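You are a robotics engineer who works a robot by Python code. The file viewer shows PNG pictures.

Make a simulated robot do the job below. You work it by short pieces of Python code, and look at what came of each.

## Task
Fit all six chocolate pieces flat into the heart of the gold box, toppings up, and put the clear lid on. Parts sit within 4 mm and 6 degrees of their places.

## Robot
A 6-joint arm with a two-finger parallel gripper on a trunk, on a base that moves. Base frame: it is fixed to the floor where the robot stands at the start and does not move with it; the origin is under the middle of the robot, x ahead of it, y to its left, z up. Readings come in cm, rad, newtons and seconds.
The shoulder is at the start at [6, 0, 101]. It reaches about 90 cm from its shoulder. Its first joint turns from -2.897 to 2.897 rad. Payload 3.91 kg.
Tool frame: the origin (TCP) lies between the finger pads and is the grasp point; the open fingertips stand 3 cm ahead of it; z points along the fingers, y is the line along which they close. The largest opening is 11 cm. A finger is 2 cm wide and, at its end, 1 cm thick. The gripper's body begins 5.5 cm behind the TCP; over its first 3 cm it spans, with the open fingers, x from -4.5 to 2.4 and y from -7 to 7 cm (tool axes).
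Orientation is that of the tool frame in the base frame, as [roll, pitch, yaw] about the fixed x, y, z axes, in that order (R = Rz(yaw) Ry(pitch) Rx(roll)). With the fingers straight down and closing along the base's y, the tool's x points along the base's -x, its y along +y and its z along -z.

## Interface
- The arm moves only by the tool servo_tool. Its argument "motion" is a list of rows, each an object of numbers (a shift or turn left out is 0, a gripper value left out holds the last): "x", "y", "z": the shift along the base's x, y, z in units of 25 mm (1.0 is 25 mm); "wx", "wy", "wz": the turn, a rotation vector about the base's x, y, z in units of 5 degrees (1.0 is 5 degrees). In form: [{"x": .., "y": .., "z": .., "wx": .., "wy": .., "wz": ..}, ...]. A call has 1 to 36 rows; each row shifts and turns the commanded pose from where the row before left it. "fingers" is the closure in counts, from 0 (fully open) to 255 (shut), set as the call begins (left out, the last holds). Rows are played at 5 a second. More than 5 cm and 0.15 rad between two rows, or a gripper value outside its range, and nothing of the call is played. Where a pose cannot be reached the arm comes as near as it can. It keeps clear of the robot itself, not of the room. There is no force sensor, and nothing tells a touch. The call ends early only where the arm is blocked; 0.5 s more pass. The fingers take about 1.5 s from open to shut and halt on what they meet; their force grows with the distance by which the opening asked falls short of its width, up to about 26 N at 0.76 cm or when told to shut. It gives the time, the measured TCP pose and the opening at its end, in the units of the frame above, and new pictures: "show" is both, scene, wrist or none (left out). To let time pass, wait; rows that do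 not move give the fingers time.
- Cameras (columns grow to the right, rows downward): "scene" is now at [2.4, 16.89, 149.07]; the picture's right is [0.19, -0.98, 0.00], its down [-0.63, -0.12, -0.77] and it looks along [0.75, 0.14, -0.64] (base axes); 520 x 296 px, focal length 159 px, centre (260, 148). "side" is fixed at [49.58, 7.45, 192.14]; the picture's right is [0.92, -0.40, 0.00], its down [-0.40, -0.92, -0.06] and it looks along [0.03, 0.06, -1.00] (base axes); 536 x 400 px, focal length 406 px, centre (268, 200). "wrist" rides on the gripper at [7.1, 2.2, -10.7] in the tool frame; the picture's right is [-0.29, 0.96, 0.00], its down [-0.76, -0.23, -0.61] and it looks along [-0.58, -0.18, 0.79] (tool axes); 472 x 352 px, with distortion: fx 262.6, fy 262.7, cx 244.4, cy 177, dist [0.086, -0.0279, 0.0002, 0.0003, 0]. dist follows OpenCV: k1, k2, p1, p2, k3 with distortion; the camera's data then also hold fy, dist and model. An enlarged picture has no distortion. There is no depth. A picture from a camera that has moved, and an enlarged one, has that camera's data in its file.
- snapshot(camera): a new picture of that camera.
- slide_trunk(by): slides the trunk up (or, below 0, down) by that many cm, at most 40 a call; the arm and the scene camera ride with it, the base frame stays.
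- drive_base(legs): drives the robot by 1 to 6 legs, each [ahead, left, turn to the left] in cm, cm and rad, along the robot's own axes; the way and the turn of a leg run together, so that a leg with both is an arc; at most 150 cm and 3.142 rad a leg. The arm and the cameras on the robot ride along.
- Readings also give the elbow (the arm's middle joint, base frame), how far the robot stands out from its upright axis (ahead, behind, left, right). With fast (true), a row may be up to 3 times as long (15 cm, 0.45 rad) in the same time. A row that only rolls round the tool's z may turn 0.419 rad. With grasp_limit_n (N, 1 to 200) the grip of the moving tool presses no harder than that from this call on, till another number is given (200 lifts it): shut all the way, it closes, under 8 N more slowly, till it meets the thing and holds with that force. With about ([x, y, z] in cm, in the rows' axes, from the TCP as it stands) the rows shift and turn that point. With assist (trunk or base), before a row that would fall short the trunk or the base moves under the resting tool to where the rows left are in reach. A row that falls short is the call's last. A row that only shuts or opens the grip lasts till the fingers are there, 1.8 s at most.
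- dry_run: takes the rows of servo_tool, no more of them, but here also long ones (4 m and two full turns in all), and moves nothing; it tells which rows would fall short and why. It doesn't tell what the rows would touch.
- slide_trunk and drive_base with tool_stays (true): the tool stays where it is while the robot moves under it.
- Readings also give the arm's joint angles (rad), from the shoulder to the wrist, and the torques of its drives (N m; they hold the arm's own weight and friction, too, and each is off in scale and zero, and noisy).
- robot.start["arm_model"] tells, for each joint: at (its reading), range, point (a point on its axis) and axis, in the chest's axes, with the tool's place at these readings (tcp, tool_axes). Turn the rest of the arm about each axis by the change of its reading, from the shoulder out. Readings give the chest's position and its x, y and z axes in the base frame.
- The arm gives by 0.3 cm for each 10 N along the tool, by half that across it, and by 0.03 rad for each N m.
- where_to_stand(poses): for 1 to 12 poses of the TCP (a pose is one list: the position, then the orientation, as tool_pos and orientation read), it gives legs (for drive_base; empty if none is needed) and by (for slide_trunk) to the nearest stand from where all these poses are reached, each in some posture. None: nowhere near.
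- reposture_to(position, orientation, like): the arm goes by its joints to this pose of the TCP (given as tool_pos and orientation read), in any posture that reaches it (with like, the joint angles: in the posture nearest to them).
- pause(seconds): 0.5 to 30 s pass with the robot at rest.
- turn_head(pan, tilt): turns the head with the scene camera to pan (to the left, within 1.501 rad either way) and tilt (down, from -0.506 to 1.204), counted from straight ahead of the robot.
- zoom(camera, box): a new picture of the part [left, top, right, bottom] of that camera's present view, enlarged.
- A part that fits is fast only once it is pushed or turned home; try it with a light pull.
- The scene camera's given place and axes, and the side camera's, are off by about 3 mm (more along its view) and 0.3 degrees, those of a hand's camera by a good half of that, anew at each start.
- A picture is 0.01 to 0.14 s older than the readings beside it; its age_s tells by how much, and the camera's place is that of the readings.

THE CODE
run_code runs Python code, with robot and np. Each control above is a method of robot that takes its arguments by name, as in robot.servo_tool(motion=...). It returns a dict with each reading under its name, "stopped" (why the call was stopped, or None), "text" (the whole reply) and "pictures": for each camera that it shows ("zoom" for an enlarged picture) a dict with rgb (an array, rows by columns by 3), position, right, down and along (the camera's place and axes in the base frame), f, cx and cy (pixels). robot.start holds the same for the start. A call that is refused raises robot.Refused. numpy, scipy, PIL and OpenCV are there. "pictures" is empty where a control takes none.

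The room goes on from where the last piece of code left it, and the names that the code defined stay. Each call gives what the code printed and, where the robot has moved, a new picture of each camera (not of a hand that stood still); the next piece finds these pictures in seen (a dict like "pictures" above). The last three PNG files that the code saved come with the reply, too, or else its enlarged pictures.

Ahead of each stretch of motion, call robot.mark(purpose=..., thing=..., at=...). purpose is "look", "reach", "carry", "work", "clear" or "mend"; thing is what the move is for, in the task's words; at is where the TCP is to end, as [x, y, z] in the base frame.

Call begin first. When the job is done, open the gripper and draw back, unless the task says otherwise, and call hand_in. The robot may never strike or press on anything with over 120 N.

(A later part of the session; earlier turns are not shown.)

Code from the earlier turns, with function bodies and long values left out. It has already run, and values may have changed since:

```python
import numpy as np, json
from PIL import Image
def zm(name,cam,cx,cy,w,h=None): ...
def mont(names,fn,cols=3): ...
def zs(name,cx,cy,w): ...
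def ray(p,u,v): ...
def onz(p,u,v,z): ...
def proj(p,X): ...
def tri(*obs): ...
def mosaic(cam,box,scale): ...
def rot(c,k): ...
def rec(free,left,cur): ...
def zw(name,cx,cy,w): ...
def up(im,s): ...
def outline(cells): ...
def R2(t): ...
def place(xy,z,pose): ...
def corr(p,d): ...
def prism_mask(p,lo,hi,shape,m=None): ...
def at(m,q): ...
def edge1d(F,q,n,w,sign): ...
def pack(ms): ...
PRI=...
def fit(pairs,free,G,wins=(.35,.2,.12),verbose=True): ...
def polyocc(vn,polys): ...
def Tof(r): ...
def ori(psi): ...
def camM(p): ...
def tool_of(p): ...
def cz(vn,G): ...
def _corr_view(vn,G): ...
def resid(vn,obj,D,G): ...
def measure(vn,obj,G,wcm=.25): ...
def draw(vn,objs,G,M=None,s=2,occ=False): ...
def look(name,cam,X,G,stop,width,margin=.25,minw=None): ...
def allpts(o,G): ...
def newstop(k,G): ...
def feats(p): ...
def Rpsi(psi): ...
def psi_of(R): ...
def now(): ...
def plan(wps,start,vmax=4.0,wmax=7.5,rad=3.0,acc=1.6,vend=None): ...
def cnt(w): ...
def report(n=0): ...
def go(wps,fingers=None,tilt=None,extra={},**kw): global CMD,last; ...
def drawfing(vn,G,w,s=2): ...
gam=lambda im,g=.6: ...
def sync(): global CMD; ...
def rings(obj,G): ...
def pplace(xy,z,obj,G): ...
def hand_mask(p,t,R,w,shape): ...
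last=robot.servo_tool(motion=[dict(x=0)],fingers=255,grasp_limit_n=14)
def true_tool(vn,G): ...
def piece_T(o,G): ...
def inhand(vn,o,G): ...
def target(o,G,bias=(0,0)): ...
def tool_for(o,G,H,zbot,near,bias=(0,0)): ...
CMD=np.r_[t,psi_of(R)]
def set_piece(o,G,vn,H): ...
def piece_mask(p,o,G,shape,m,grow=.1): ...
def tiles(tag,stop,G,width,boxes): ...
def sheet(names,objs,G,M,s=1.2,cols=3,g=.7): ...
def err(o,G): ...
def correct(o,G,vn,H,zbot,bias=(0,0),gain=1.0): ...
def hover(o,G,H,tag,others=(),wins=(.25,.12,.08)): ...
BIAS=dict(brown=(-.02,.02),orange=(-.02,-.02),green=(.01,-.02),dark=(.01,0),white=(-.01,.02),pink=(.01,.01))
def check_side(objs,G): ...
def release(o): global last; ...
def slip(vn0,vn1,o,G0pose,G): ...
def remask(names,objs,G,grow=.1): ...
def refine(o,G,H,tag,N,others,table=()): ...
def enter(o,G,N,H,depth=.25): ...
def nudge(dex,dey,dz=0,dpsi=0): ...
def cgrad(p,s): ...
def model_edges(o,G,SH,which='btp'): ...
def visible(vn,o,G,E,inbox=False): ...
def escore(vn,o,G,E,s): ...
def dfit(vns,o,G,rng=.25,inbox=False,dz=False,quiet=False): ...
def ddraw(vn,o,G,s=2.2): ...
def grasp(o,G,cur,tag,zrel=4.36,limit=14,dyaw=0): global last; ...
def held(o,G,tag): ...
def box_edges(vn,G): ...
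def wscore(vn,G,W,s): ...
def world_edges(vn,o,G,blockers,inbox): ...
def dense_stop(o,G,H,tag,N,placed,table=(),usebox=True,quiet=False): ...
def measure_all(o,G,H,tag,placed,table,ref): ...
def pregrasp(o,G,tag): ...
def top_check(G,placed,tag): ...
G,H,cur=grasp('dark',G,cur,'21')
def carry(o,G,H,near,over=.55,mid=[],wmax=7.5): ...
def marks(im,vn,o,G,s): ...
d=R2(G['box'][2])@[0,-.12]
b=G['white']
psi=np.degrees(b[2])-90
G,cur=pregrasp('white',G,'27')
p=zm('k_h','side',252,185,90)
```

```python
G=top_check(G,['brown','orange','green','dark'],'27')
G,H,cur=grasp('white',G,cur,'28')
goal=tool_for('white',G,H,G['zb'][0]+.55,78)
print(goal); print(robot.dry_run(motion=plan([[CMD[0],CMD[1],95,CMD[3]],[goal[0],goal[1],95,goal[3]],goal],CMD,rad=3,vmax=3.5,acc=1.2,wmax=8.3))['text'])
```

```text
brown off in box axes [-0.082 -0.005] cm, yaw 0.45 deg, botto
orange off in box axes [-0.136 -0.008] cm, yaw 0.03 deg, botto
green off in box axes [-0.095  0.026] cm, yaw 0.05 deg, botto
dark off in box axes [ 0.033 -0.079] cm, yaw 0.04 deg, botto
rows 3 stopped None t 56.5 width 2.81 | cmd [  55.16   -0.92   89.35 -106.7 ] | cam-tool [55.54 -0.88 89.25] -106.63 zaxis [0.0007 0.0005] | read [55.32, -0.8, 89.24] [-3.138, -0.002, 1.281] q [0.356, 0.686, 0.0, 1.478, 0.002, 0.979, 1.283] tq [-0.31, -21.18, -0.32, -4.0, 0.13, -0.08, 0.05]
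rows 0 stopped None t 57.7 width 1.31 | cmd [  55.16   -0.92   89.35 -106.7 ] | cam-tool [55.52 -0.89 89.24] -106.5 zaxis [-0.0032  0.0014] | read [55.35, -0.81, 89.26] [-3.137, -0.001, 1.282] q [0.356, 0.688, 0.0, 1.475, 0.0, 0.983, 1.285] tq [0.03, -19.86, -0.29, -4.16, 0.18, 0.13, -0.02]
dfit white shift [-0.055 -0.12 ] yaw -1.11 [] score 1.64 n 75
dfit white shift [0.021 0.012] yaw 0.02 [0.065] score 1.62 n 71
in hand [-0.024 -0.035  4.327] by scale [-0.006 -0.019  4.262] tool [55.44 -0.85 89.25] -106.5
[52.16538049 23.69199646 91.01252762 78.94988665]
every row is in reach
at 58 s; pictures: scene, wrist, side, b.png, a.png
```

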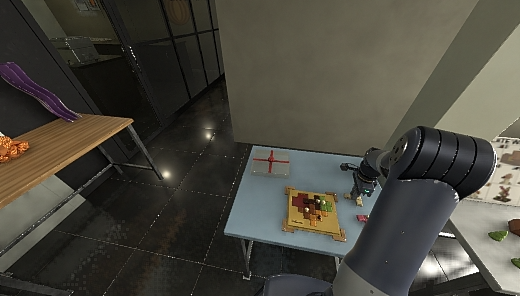

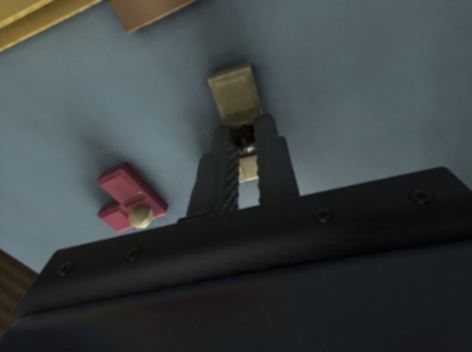

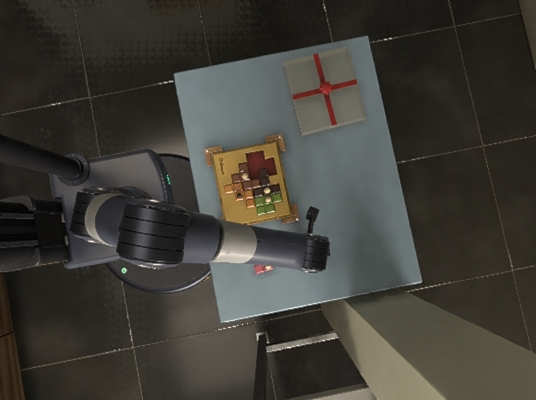

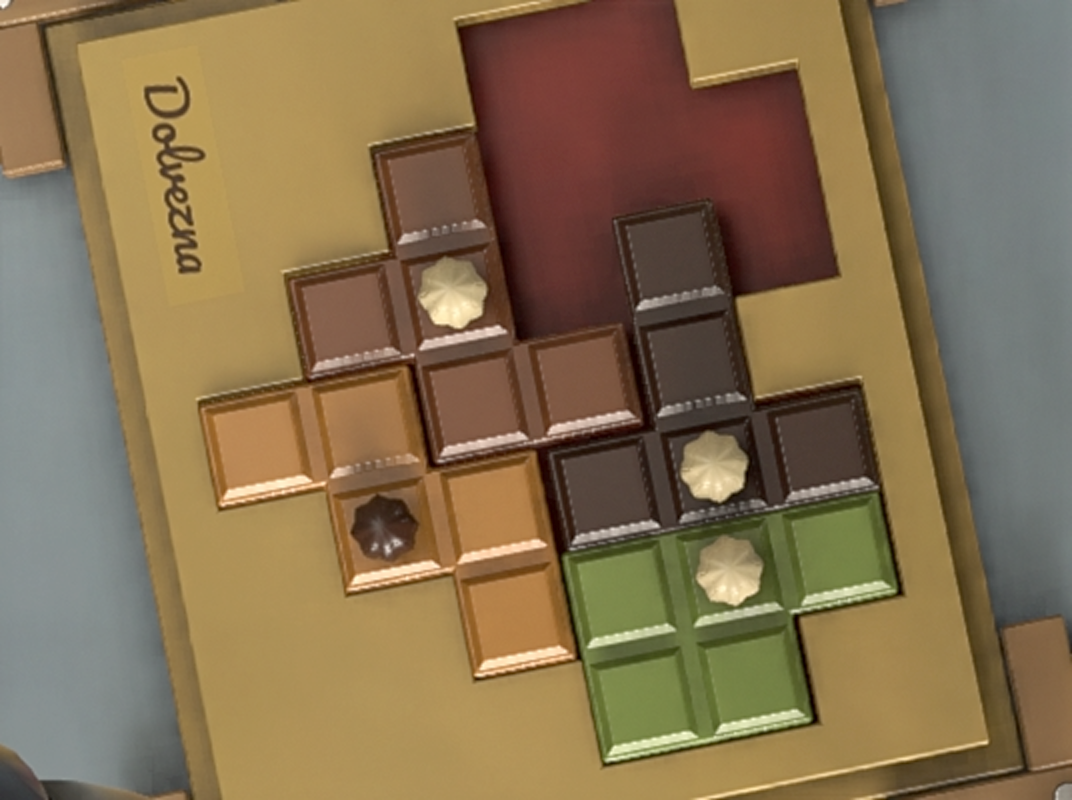

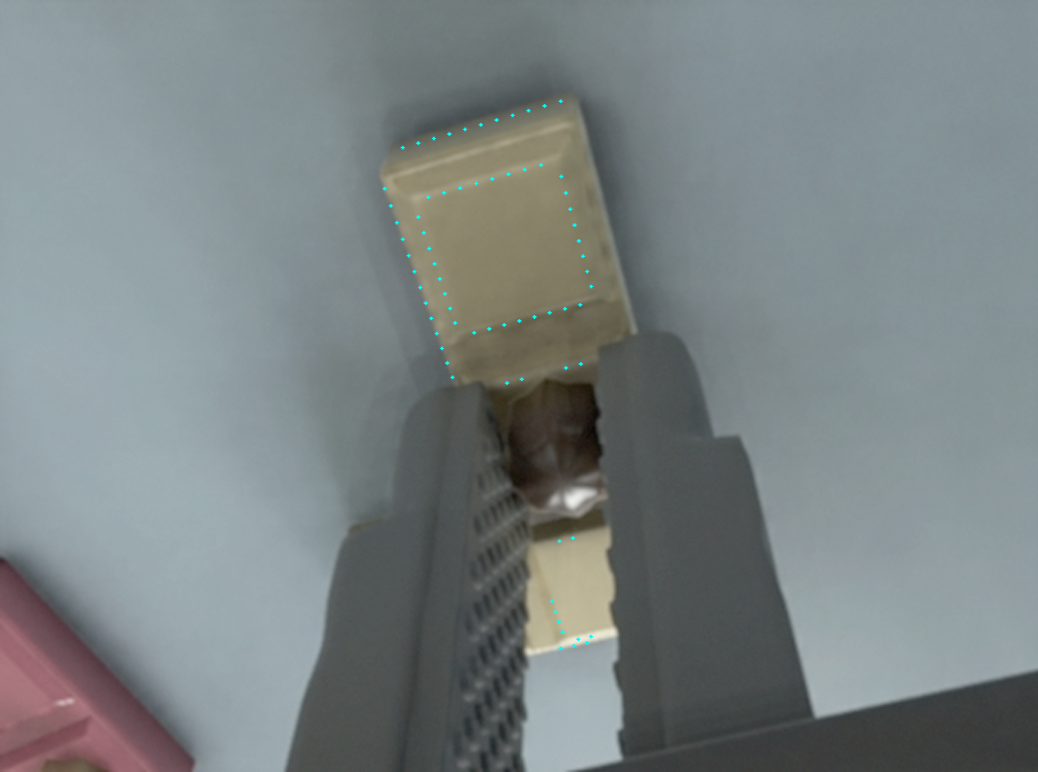

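```python
newstop('c28',G)
look('s28','scene',allpts('white',G),G,'c28',last['width'],minw=30)
look('s28_box','scene',allpts('box',G),G,'c28',last['width'])
remask(['s28_box'],['brown','orange','green','dark'],G)
look('w28pink','wrist',allpts('pink',G),G,'n_28',last['width'])
PRI['n_28']=np.array([.1,.1,.06,.001,.001,.0015])
Gt,M=fit([('s28_box','box'),('w28pink','pink')],['c28','n_28'],G,wins=(.25,.15,.1))
Ga,M=fit([('w28','white')],['white'],Gt,wins=(.25,.15,.08))
Gb,M2=fit([('s28','white')],['white'],Gt,wins=(.25,.15,.1))
Gc=dfit(['w28'],'white',Gt); print(Gc['white'][:2],np.degrees(Gc['white'][2]))
Gd=dfit(['s28'],'white',Gt); print(Gd['white'][:2],np.degrees(Gd['white'][2]))
for g in(Ga,Gb,Gc,Gd):
    h=inhand('w28','white',g); print(h[0].round(3),tool_for('white',G,h,86.7,78).round(2))
Image.fromarray(gam(draw('w28',['white'],Ga,M,2))).save('a.png');Image.fromarray(gam(draw('s28',['white'],Gb,M2,2))).save('b.png')
```

```text
s28_box box 171 mad 0.004 | w28pink pink 20 mad 0.007 | 
c28 [-0.0035 -0.0026  0.0032  0.     -0.      0.0001]
n_28 [-1.663e-01  4.110e-02  2.950e-02  0.000e+00  1.000e-04 -1.000e-04]
w28 white 17 mad 0.005 | 
white [ 55.309  -0.787 -17.601]
s28 white 32 mad 0.010 | 
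white [ 55.297  -0.803 -17.523]
dfit white shift [-0.086 -0.007] yaw 0.02 [] score 1.64 n 73
[55.29621633 -0.86572929] -17.654734039560918
dfit white shift [-0.075  0.037] yaw -0.39 [] score 1.71 n 161
[55.30665761 -0.82201677] -18.061063883436645
[ 0.048 -0.049  4.346] [52.17 23.76 91.05 78.87]
[ 0.03  -0.055  4.346] [52.16 23.75 91.05 78.79]
[-0.031 -0.038  4.346] [52.16 23.69 91.05 78.93]
[ 0.014 -0.041  4.346] [52.17 23.73 91.05 79.33]
at 58 s; pictures: a.png, b.png
```

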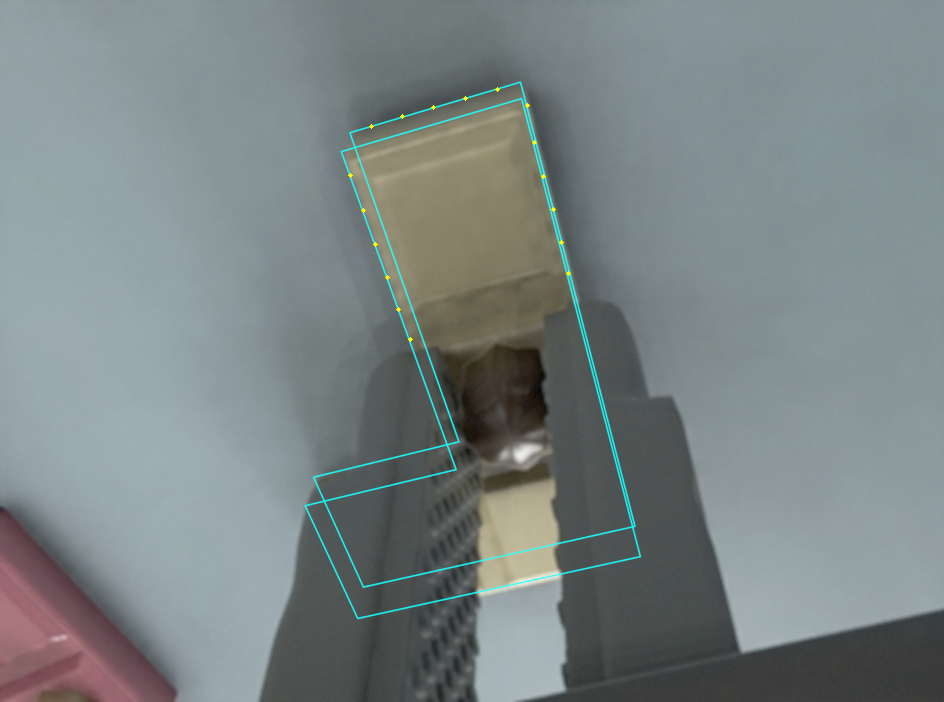

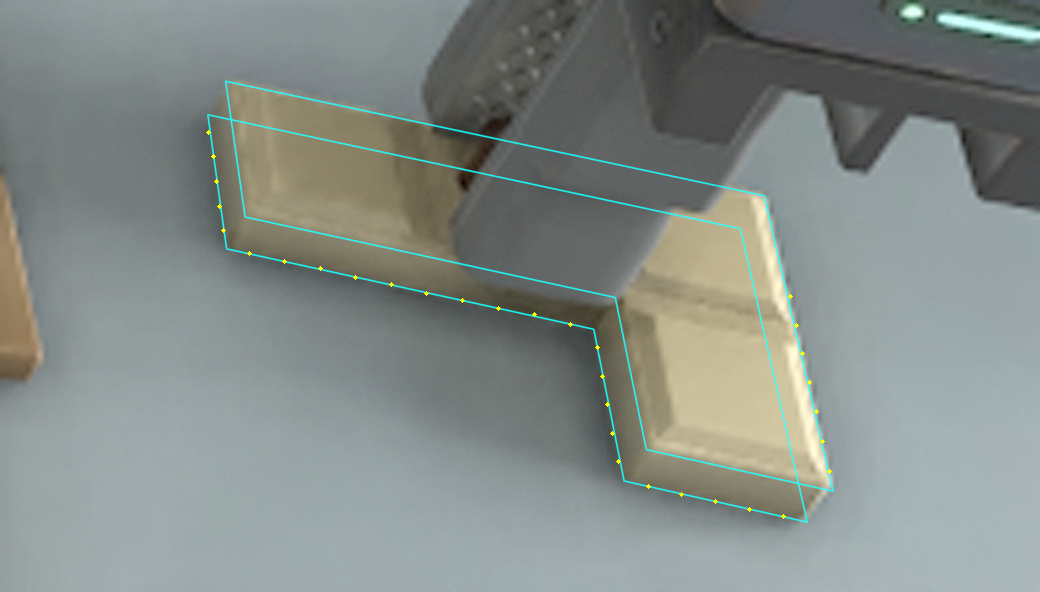

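```python
G=Gt; G['white']=np.array([55.30,-.83,np.radians(-17.62)]); H=inhand('w28','white',G); print(H[0])
BIAS['white']=(0,-.02)
OFFB=np.array([-.12,-.04,.1,0])
carry('white',G,H,78,wmax=8.3)
PL=['brown','orange','green','dark']
G,N=measure_all('white',G,H,'29',PL,[],'w28')
```

```text
[ 4.29381919e-03 -4.47996688e-02  4.34559503e+00]
rows 27 stopped None t 63.6 width 1.3 | cmd [52.04 23.66 91.13 78.89] | cam-tool [52.26 23.65 91.02] 78.79 zaxis [ 0.0041 -0.0035] | read [52.11, 23.73, 91.25] [-3.138, -0.002, -1.767] q [-0.194, 0.422, 0.0, 1.845, -0.003, 0.869, -1.398] tq [0.1, -14.73, -0.34, -3.47, -0.05, 0.22, 0.01]
w29_0 box 43 mad 0.002 | w29_1 box 14 mad 0.003 | w29_2 box 17 mad 0.002 | w29_3 box 38 mad 0.004 | w29_4 box 36 mad 0.007 | w29_5 box 20 mad 0.004 | 
n_29 [-1.395e-01  1.115e-01  8.220e-02  1.000e-03  1.000e-04 -1.900e-03]
off in box axes [-0.046  0.026] cm, yaw -0.21 deg, bottom over rim 0.62, over floor 1.48, tilt [-0.08 -0.03] deg | tool [52.12 23.76 91.1 ] cmd [52.04 23.66 91.13 78.89]
dense n 691 score 2.38 off in box axes [-0.041  0.032] cm, yaw -0.10 deg, bottom over rim 0.59, over floor 1.46, tilt [-0.04 -0.05] deg | tool [52.12 23.76 91.08]
slip px [ 0.49 -1.71] = cm [ 0.016 -0.055] deg -0.2 corr 0.81
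dfit white shift [ 0.007 -0.042] yaw 0.11 [] score 2.44 n 71
  by its own edges: off in box axes [-0.025 -0.008] cm, yaw 0.01 deg, bottom over rim 0.59, over floor 1.46, tilt [-0.04 -0.05] deg
at 64 s; pictures: scene, wrist, side, b.png, a.png
```

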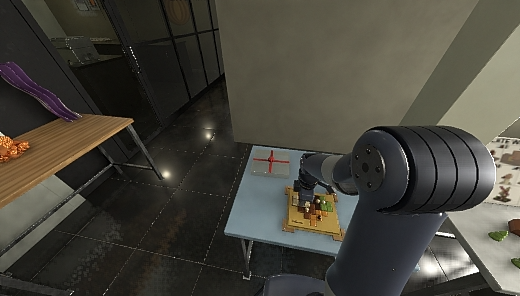

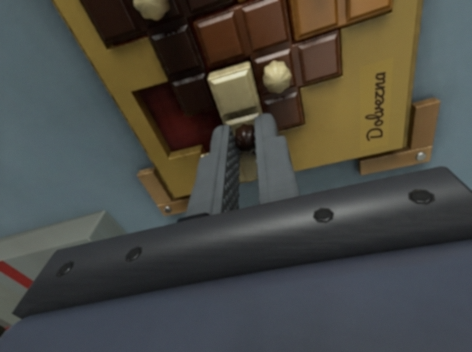

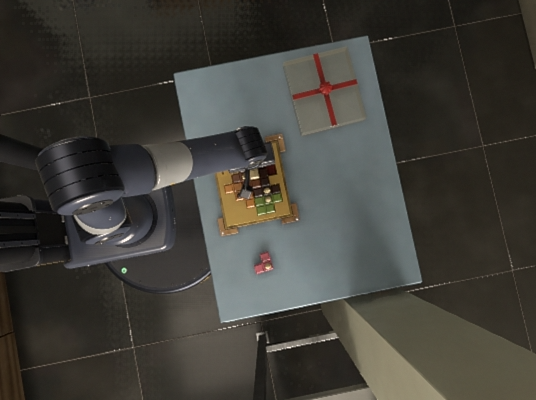

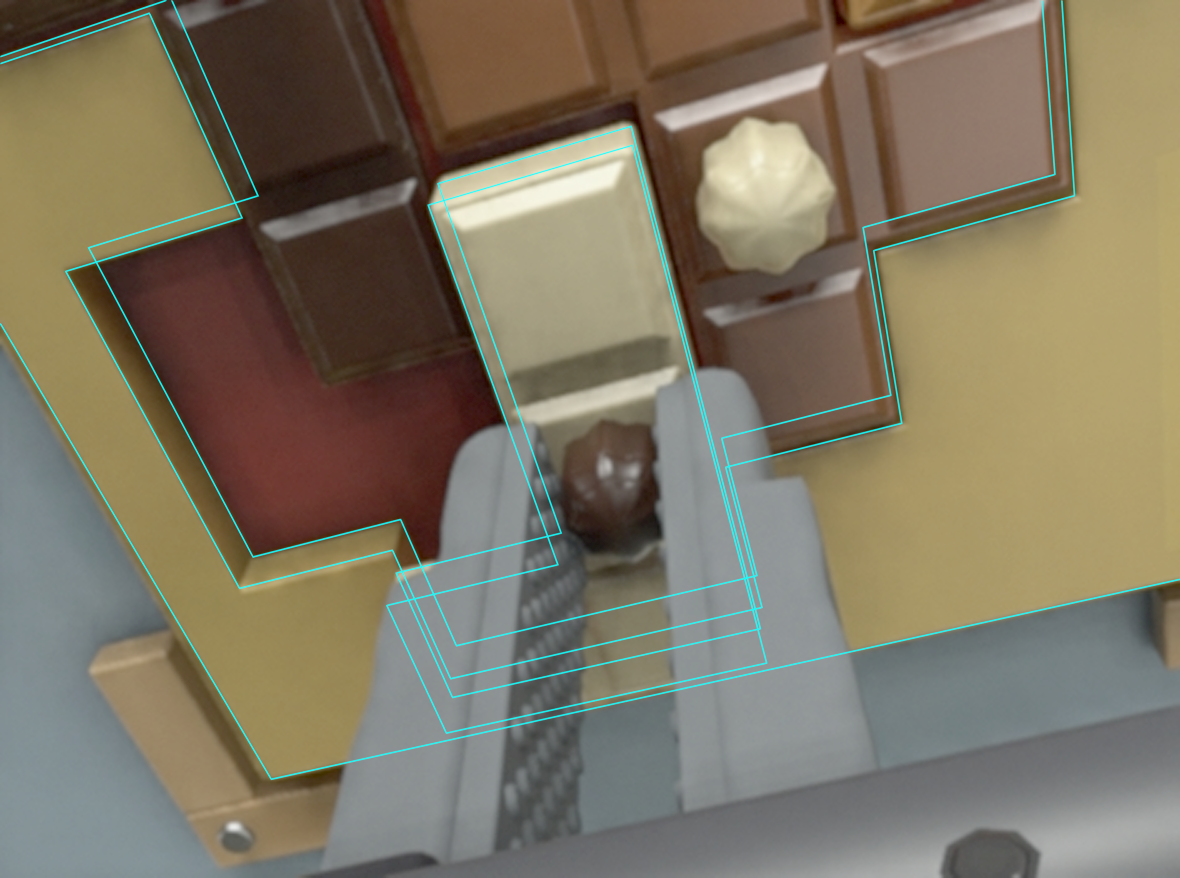

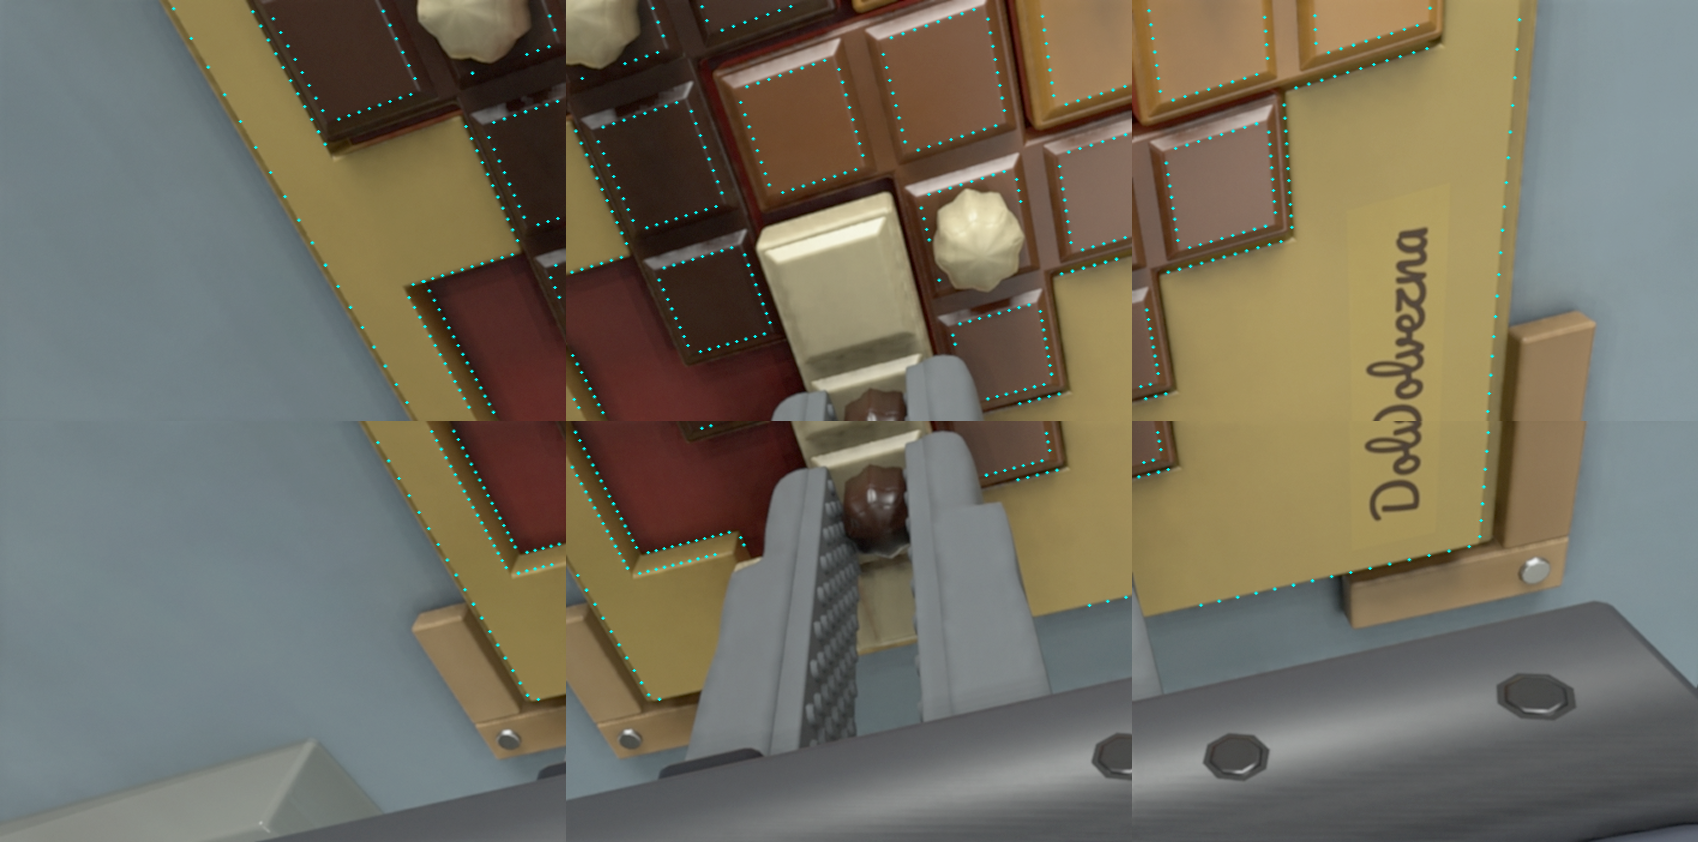

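```python
BIAS['white']=(-.01,0)
go([correct('white',G,N[0],H,G['zb'][0]+.12,BIAS['white'])],vmax=.4,acc=.4)
G,N=measure_all('white',G,H,'30',PL,[],'w29p')
```

```text
rows 2 stopped None t 64.2 width 1.3 | cmd [52.06 23.62 90.66 78.99] | cam-tool [52.06 23.65 90.59] 78.7 zaxis [-0.0002 -0.0018] | read [52.09, 23.74, 90.46] [-3.14, -0.002, -1.767] q [-0.19, 0.433, 0.0, 1.848, -0.002, 0.855, -1.401] tq [0.41, -15.03, -0.2, -3.2, 0.13, -0.05, -0.01]
w30_0 box 32 mad 0.005 | w30_1 box 8 mad 0.006 | w30_2 box 30 mad 0.008 | w30_3 box 38 mad 0.005 | w30_4 box 35 mad 0.007 | w30_5 box 21 mad 0.005 | 
n_30 [ 0.0725 -0.0173  0.0278  0.0009 -0.0006  0.0007]
off in box axes [-0.02  -0.091] cm, yaw -0.15 deg, bottom over rim 0.14, over floor 1.00, tilt [0.02 0.17] deg | tool [52.13 23.64 90.62] cmd [52.06 23.62 90.66 78.99]
dense n 693 score 2.35 off in box axes [-0.029 -0.073] cm, yaw -0.14 deg, bottom over rim 0.12, over floor 0.98, tilt [-0.02  0.06] deg | tool [52.12 23.66 90.6 ]
slip px [0.29 0.05] = cm [0.009 0.001] deg -0.1 corr 0.97
dfit white shift [ 0.    -0.039] yaw 0.03 [] score 2.38 n 71
  by its own edges: off in box axes [-0.02  -0.111] cm, yaw -0.11 deg, bottom over rim 0.12, over floor 0.98, tilt [-0.02  0.06] deg
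at 64 s; pictures: scene, wrist, side, b.png, a.png
```

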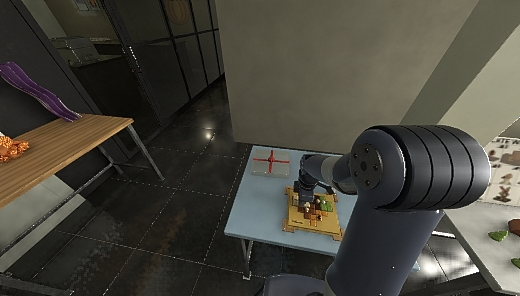

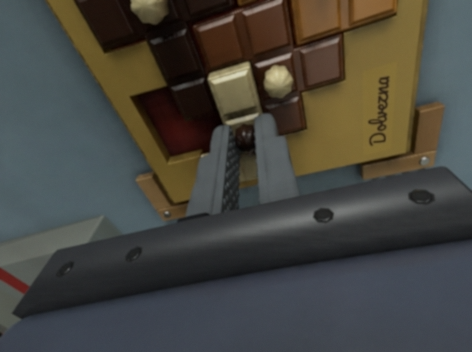

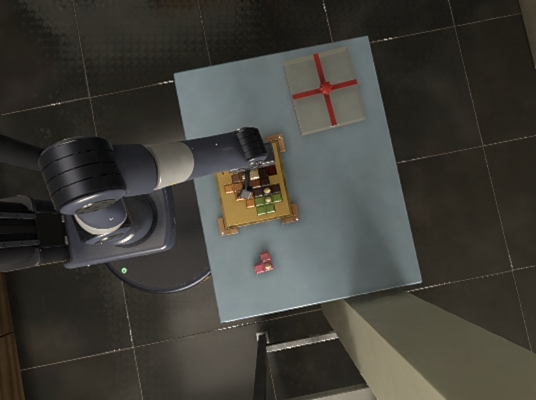

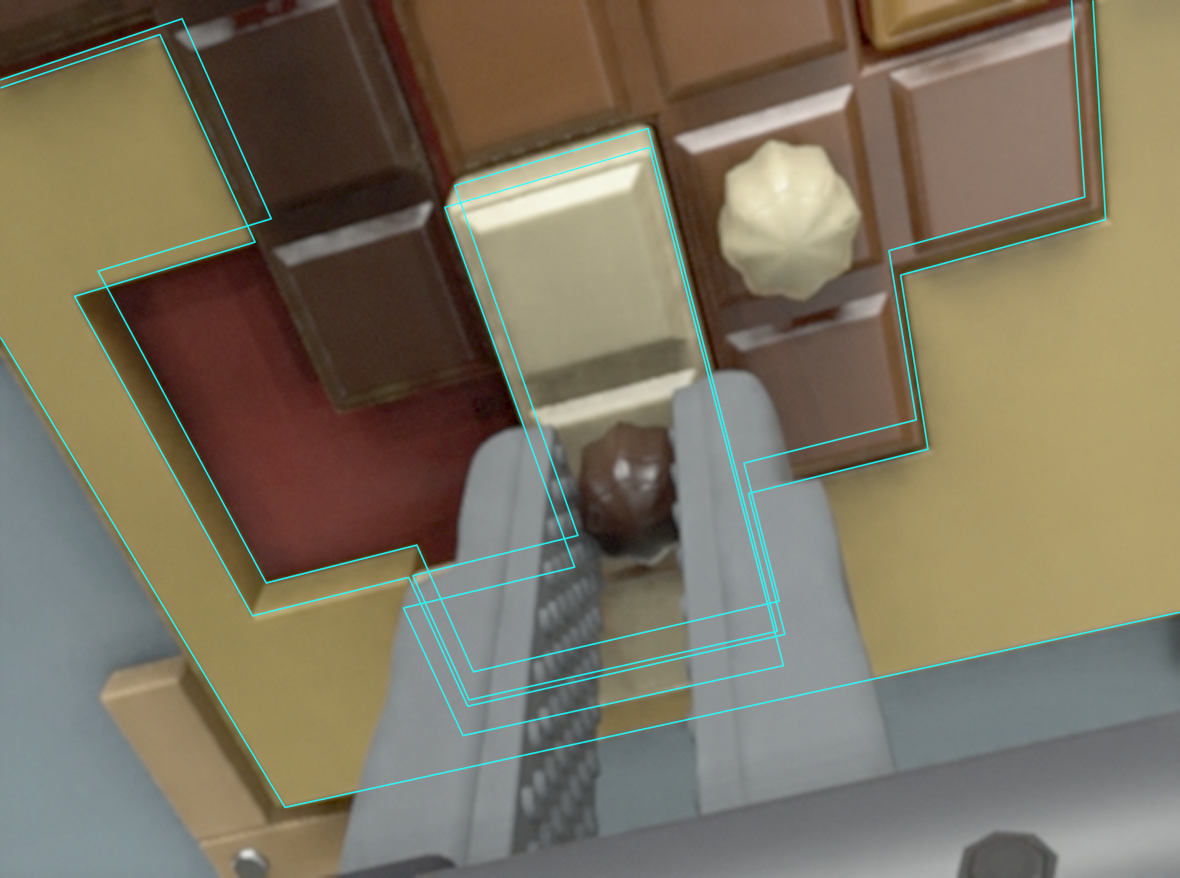

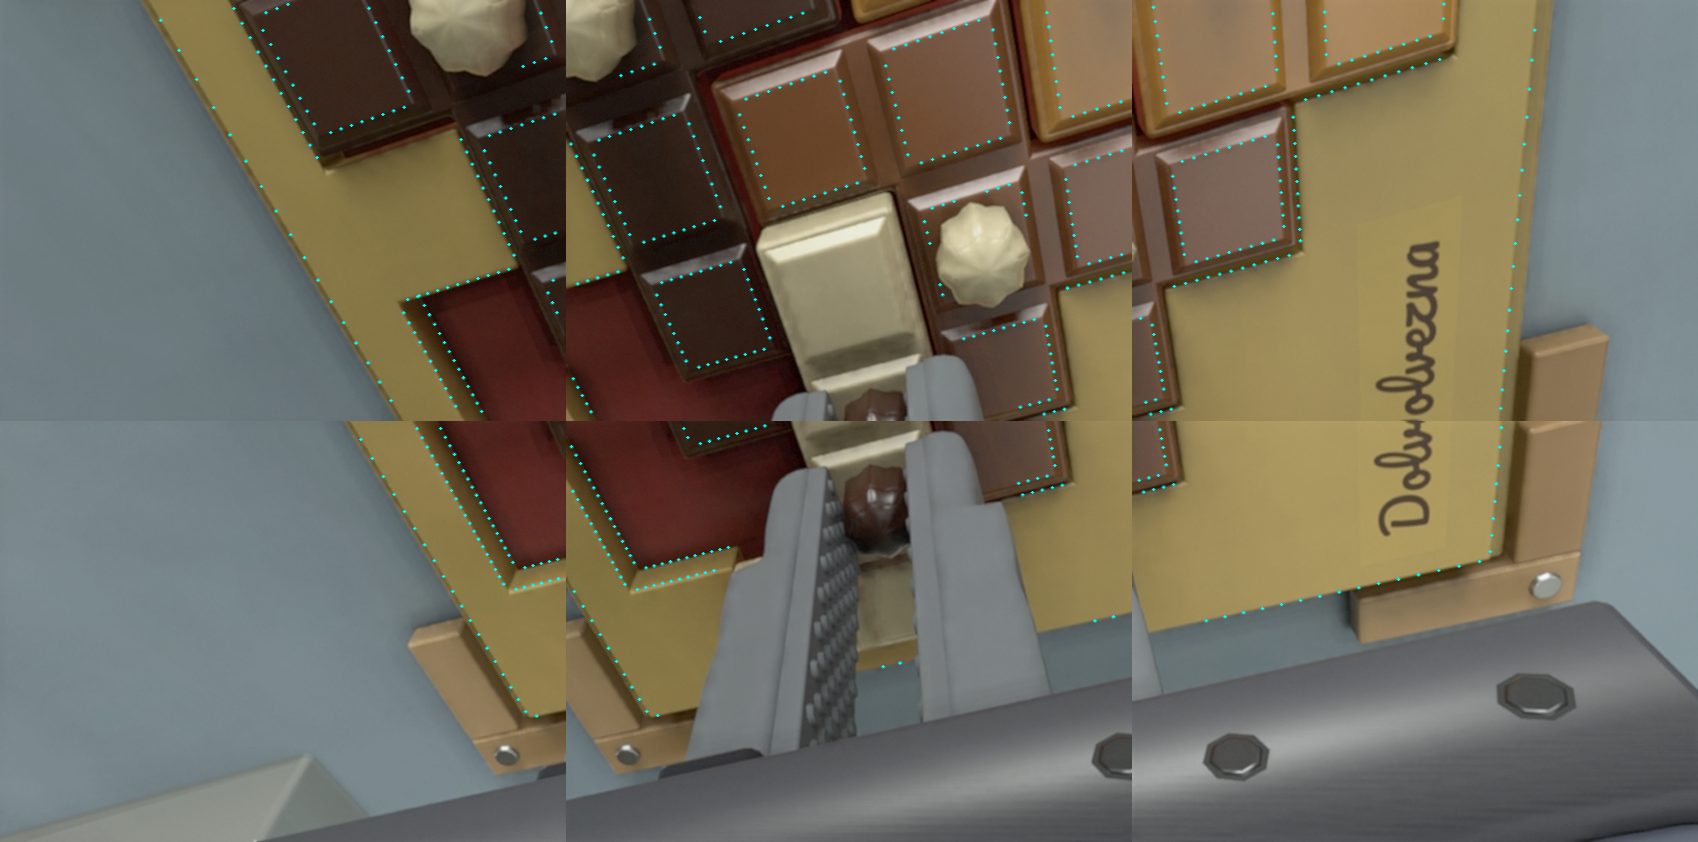

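```python
def sink(dex,dey,dz,dpsi=0):
    """shift in box axes in the first row, then straight down"""
    global CMD,last
    d=R2(G['box'][2])@[dex,dey]
    rows=[dict(x=float(d[0]/2.5),y=float(d[1]/2.5),z=-.04/2.5,wz=dpsi/5)]+[dict(z=float((dz+.04)/2/2.5))]*2
    last=robot.servo_tool(motion=rows); CMD=CMD+[d[0],d[1],dz,dpsi]; report(3)
sink(.01,.07,-.45,.1)
G,N=measure_all('white',G,H,'31',PL,[],'w29p')
```

```text
rows 3 stopped None t 65.0 width 1.3 | cmd [52.08 23.69 90.21 79.09] | cam-tool [52.18 23.64 90.23] 78.69 zaxis [ 0.0018 -0.0008] | read [52.25, 23.73, 90.11] [-3.138, -0.002, -1.767] q [-0.194, 0.442, 0.0, 1.852, -0.003, 0.843, -1.398] tq [0.35, -14.79, -0.45, -3.22, 0.11, -0.05, -0.02]
w31_0 box 36 mad 0.004 | w31_1 box 8 mad 0.019 | w31_2 box 15 mad 0.004 | w31_3 box 39 mad 0.008 | w31_4 box 31 mad 0.008 | w31_5 box 21 mad 0.005 | 
n_31 [-0.0199  0.0969  0.0035 -0.0003 -0.0007  0.0001]
off in box axes [-0.005  0.02 ] cm, yaw -0.19 deg, bottom over rim -0.25, over floor 0.61, tilt [0.01 0.06] deg | tool [52.16 23.74 90.23] cmd [52.08 23.69 90.21 79.09]
dense n 679 score 2.31 off in box axes [-0.006  0.032] cm, yaw -0.11 deg, bottom over rim -0.27, over floor 0.59, tilt [ 0.02 -0.02] deg | tool [52.16 23.75 90.21]
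slip px [-0.37  0.12] = cm [-0.012  0.004] deg -0.03 corr 0.96
dfit white shift [-0.001 -0.02 ] yaw -0.18 [] score 2.33 n 73
  by its own edges: off in box axes [-0.003  0.012] cm, yaw -0.29 deg, bottom over rim -0.27, over floor 0.59, tilt [ 0.02 -0.02] deg
at 65 s; pictures: scene, wrist, side, b.png, a.png
```

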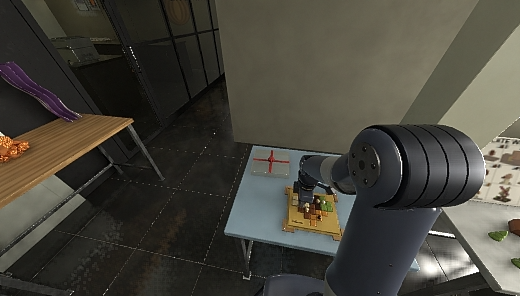

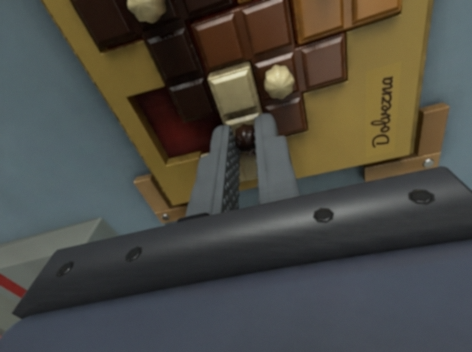

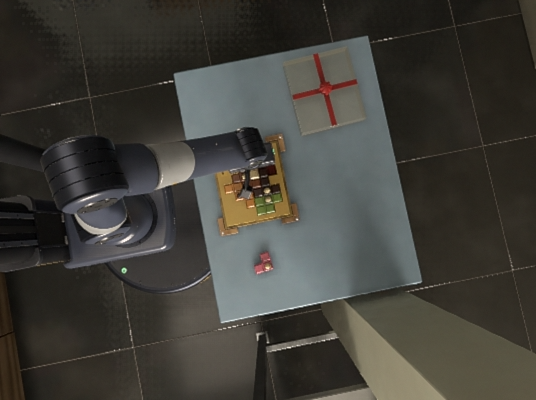

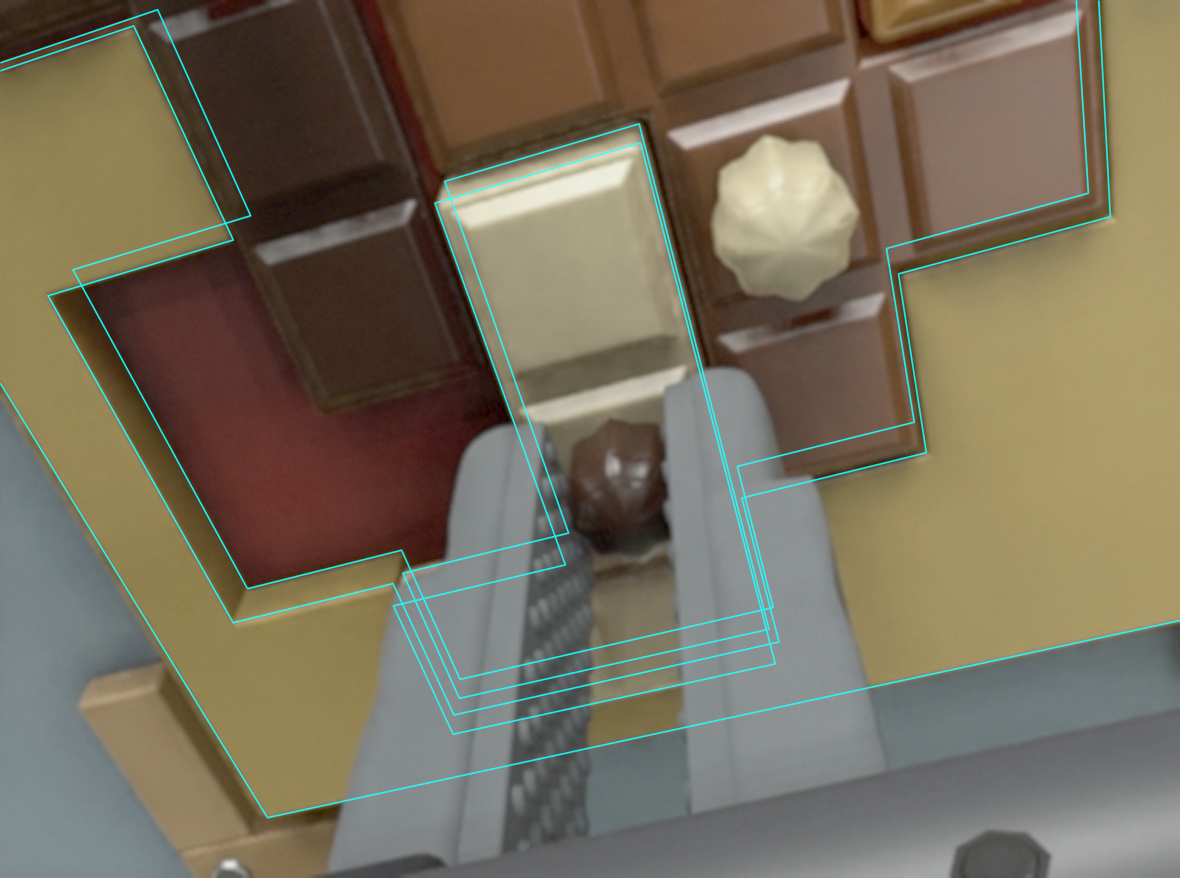

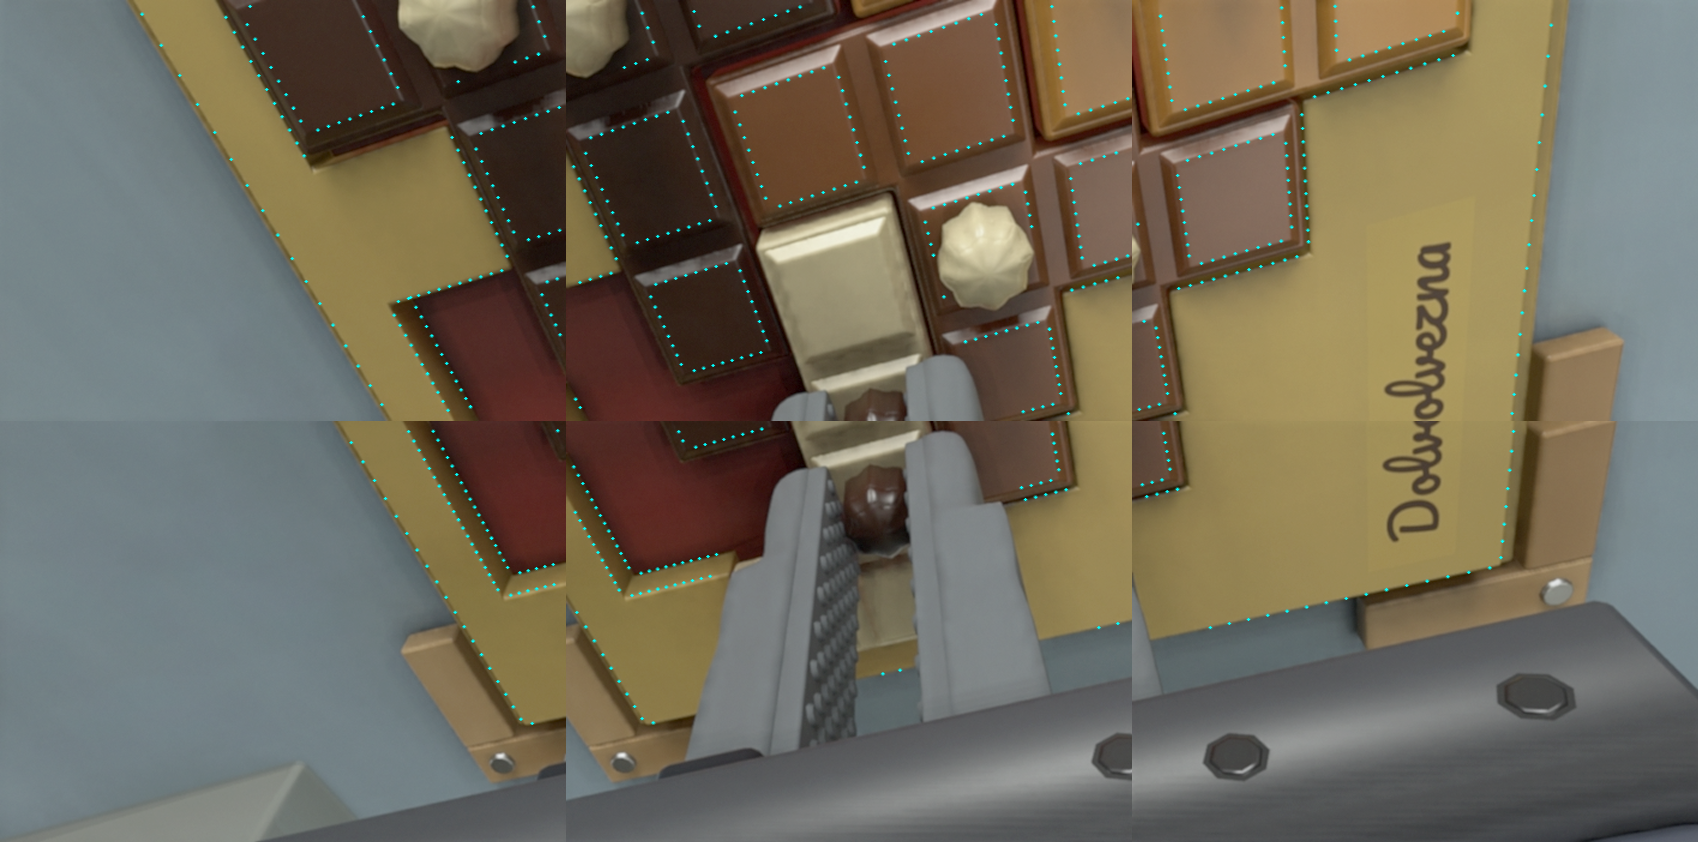

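```python
d=R2(G['box'][2])@[-.08,.05]
go([CMD+[d[0],d[1],-.6,.1]],vmax=.4,acc=.4)
G,N=measure_all('white',G,H,'32',PL,[],'w29p')
check_side(['pink'],G)
e=G['white_z'][0]+G['z0'][0]-G['zf'][0]
assert e<.17, e
release('white')
G['white_z']=np.array([G['zf'][0]-G['z0'][0],0,0])
b=G['pink']; psi=np.degrees(b[2])
robot.mark(purpose='reach',thing='pink chocolate piece',at=[float(b[0]),float(b[1]),89.3])
go([[CMD[0],CMD[1],94.3,CMD[3]],[b[0],b[1]+.3,94.3,psi],[b[0]-.1,b[1],91.6,psi]],rad=3)
G,cur=pregrasp('pink',G,'33')
PL=['brown','orange','green','dark','white']
G=top_check(G,PL,'33')
```

```text
rows 2 stopped None t 65.7 width 1.31 | cmd [52.02 23.76 89.61 79.19] | cam-tool [52.18 23.83 89.59] 79.21 zaxis [ 0.001  -0.0015] | read [52.08, 23.99, 89.61] [-3.139, -0.002, -1.759] q [-0.195, 0.456, 0.0, 1.855, -0.003, 0.827, -1.405] tq [0.06, -14.08, -0.11, -3.67, 0.1, -0.1, -0.02]
w32_0 box 28 mad 0.003 | w32_1 box 2 mad 0.003 | w32_2 box 23 mad 0.005 | w32_3 box 41 mad 0.007 | w32_4 box 29 mad 0.011 | w32_5 box 22 mad 0.006 | 
n_32 [-0.0132 -0.0008  0.0632  0.0002  0.0002  0.0005]
off in box axes [-0.03   0.101] cm, yaw 0.35 deg, bottom over rim -0.83, over floor 0.04, tilt [-0.01  0.15] deg | tool [52.16 23.83 89.65] cmd [52.02 23.76 89.61 79.19]
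dense n 664 score 2.27 off in box axes [-0.035  0.12 ] cm, yaw 0.37 deg, bottom over rim -0.85, over floor 0.02, tilt [-0.03  0.07] deg | tool [52.16 23.85 89.63]
slip px [0.31 0.1 ] = cm [0.01  0.003] deg 0.03 corr 0.91
dfit white shift [ 0.003 -0.011] yaw -0.37 [] score 2.33 n 73
  by its own edges: off in box axes [-0.03  0.11] cm, yaw 0.00 deg, bottom over rim -0.85, over floor 0.02, tilt [-0.03  0.07] deg
pink n 39 moved [-0.01 -0.01] 0.08
rows 0 stopped None t 66.3 width 2.79 | cmd [52.02 23.76 89.61 79.19] | cam-tool [52.15 23.78 89.58] 79.22 zaxis [ 0.0006 -0.0015] | read [52.06, 23.94, 89.61] [-3.141, -0.004, -1.759] q [-0.195, 0.456, 0.0, 1.855, -0.003, 0.827, -1.405] tq [0.33, -14.09, -0.21, -2.89, 0.12, 0.32, 0.0]
rows 15 stopped None t 69.8 width 2.81 | cmd [45.42 -1.97 91.6  -6.22] | cam-tool [45.49 -1.85 91.41] -6.29 zaxis [-0.0017  0.003 ] | read [45.43, -1.9, 91.38] [3.14, -0.002, 3.03] q [0.517, 0.496, 0.0, 1.719, 0.0, 0.93, -0.628] tq [0.24, -16.93, -0.12, -3.71, 0.1, 0.07, -0.04]
dfit pink shift [0.071 0.045] yaw 0.08 [] score 1.98 n 129
tool [45.46 -1.87 91.4 ] -6.29 cmd [45.42 -1.97 91.6  -6.22]
brown off in box axes [-0.128 -0.017] cm, yaw 0.35 deg, botto
orange off in box axes [-0.147 -0.012] cm, yaw 0.04 deg, botto
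green off in box axes [-0.106  0.03 ] cm, yaw 0.05 deg, botto
dark off in box axes [ 0.021 -0.078] cm, yaw 0.09 deg, botto
white off in box axes [-0.112  0.07 ] cm, yaw -0.14 deg, bott
at 70 s; pictures: scene, wrist, side, a.png, b.png
```

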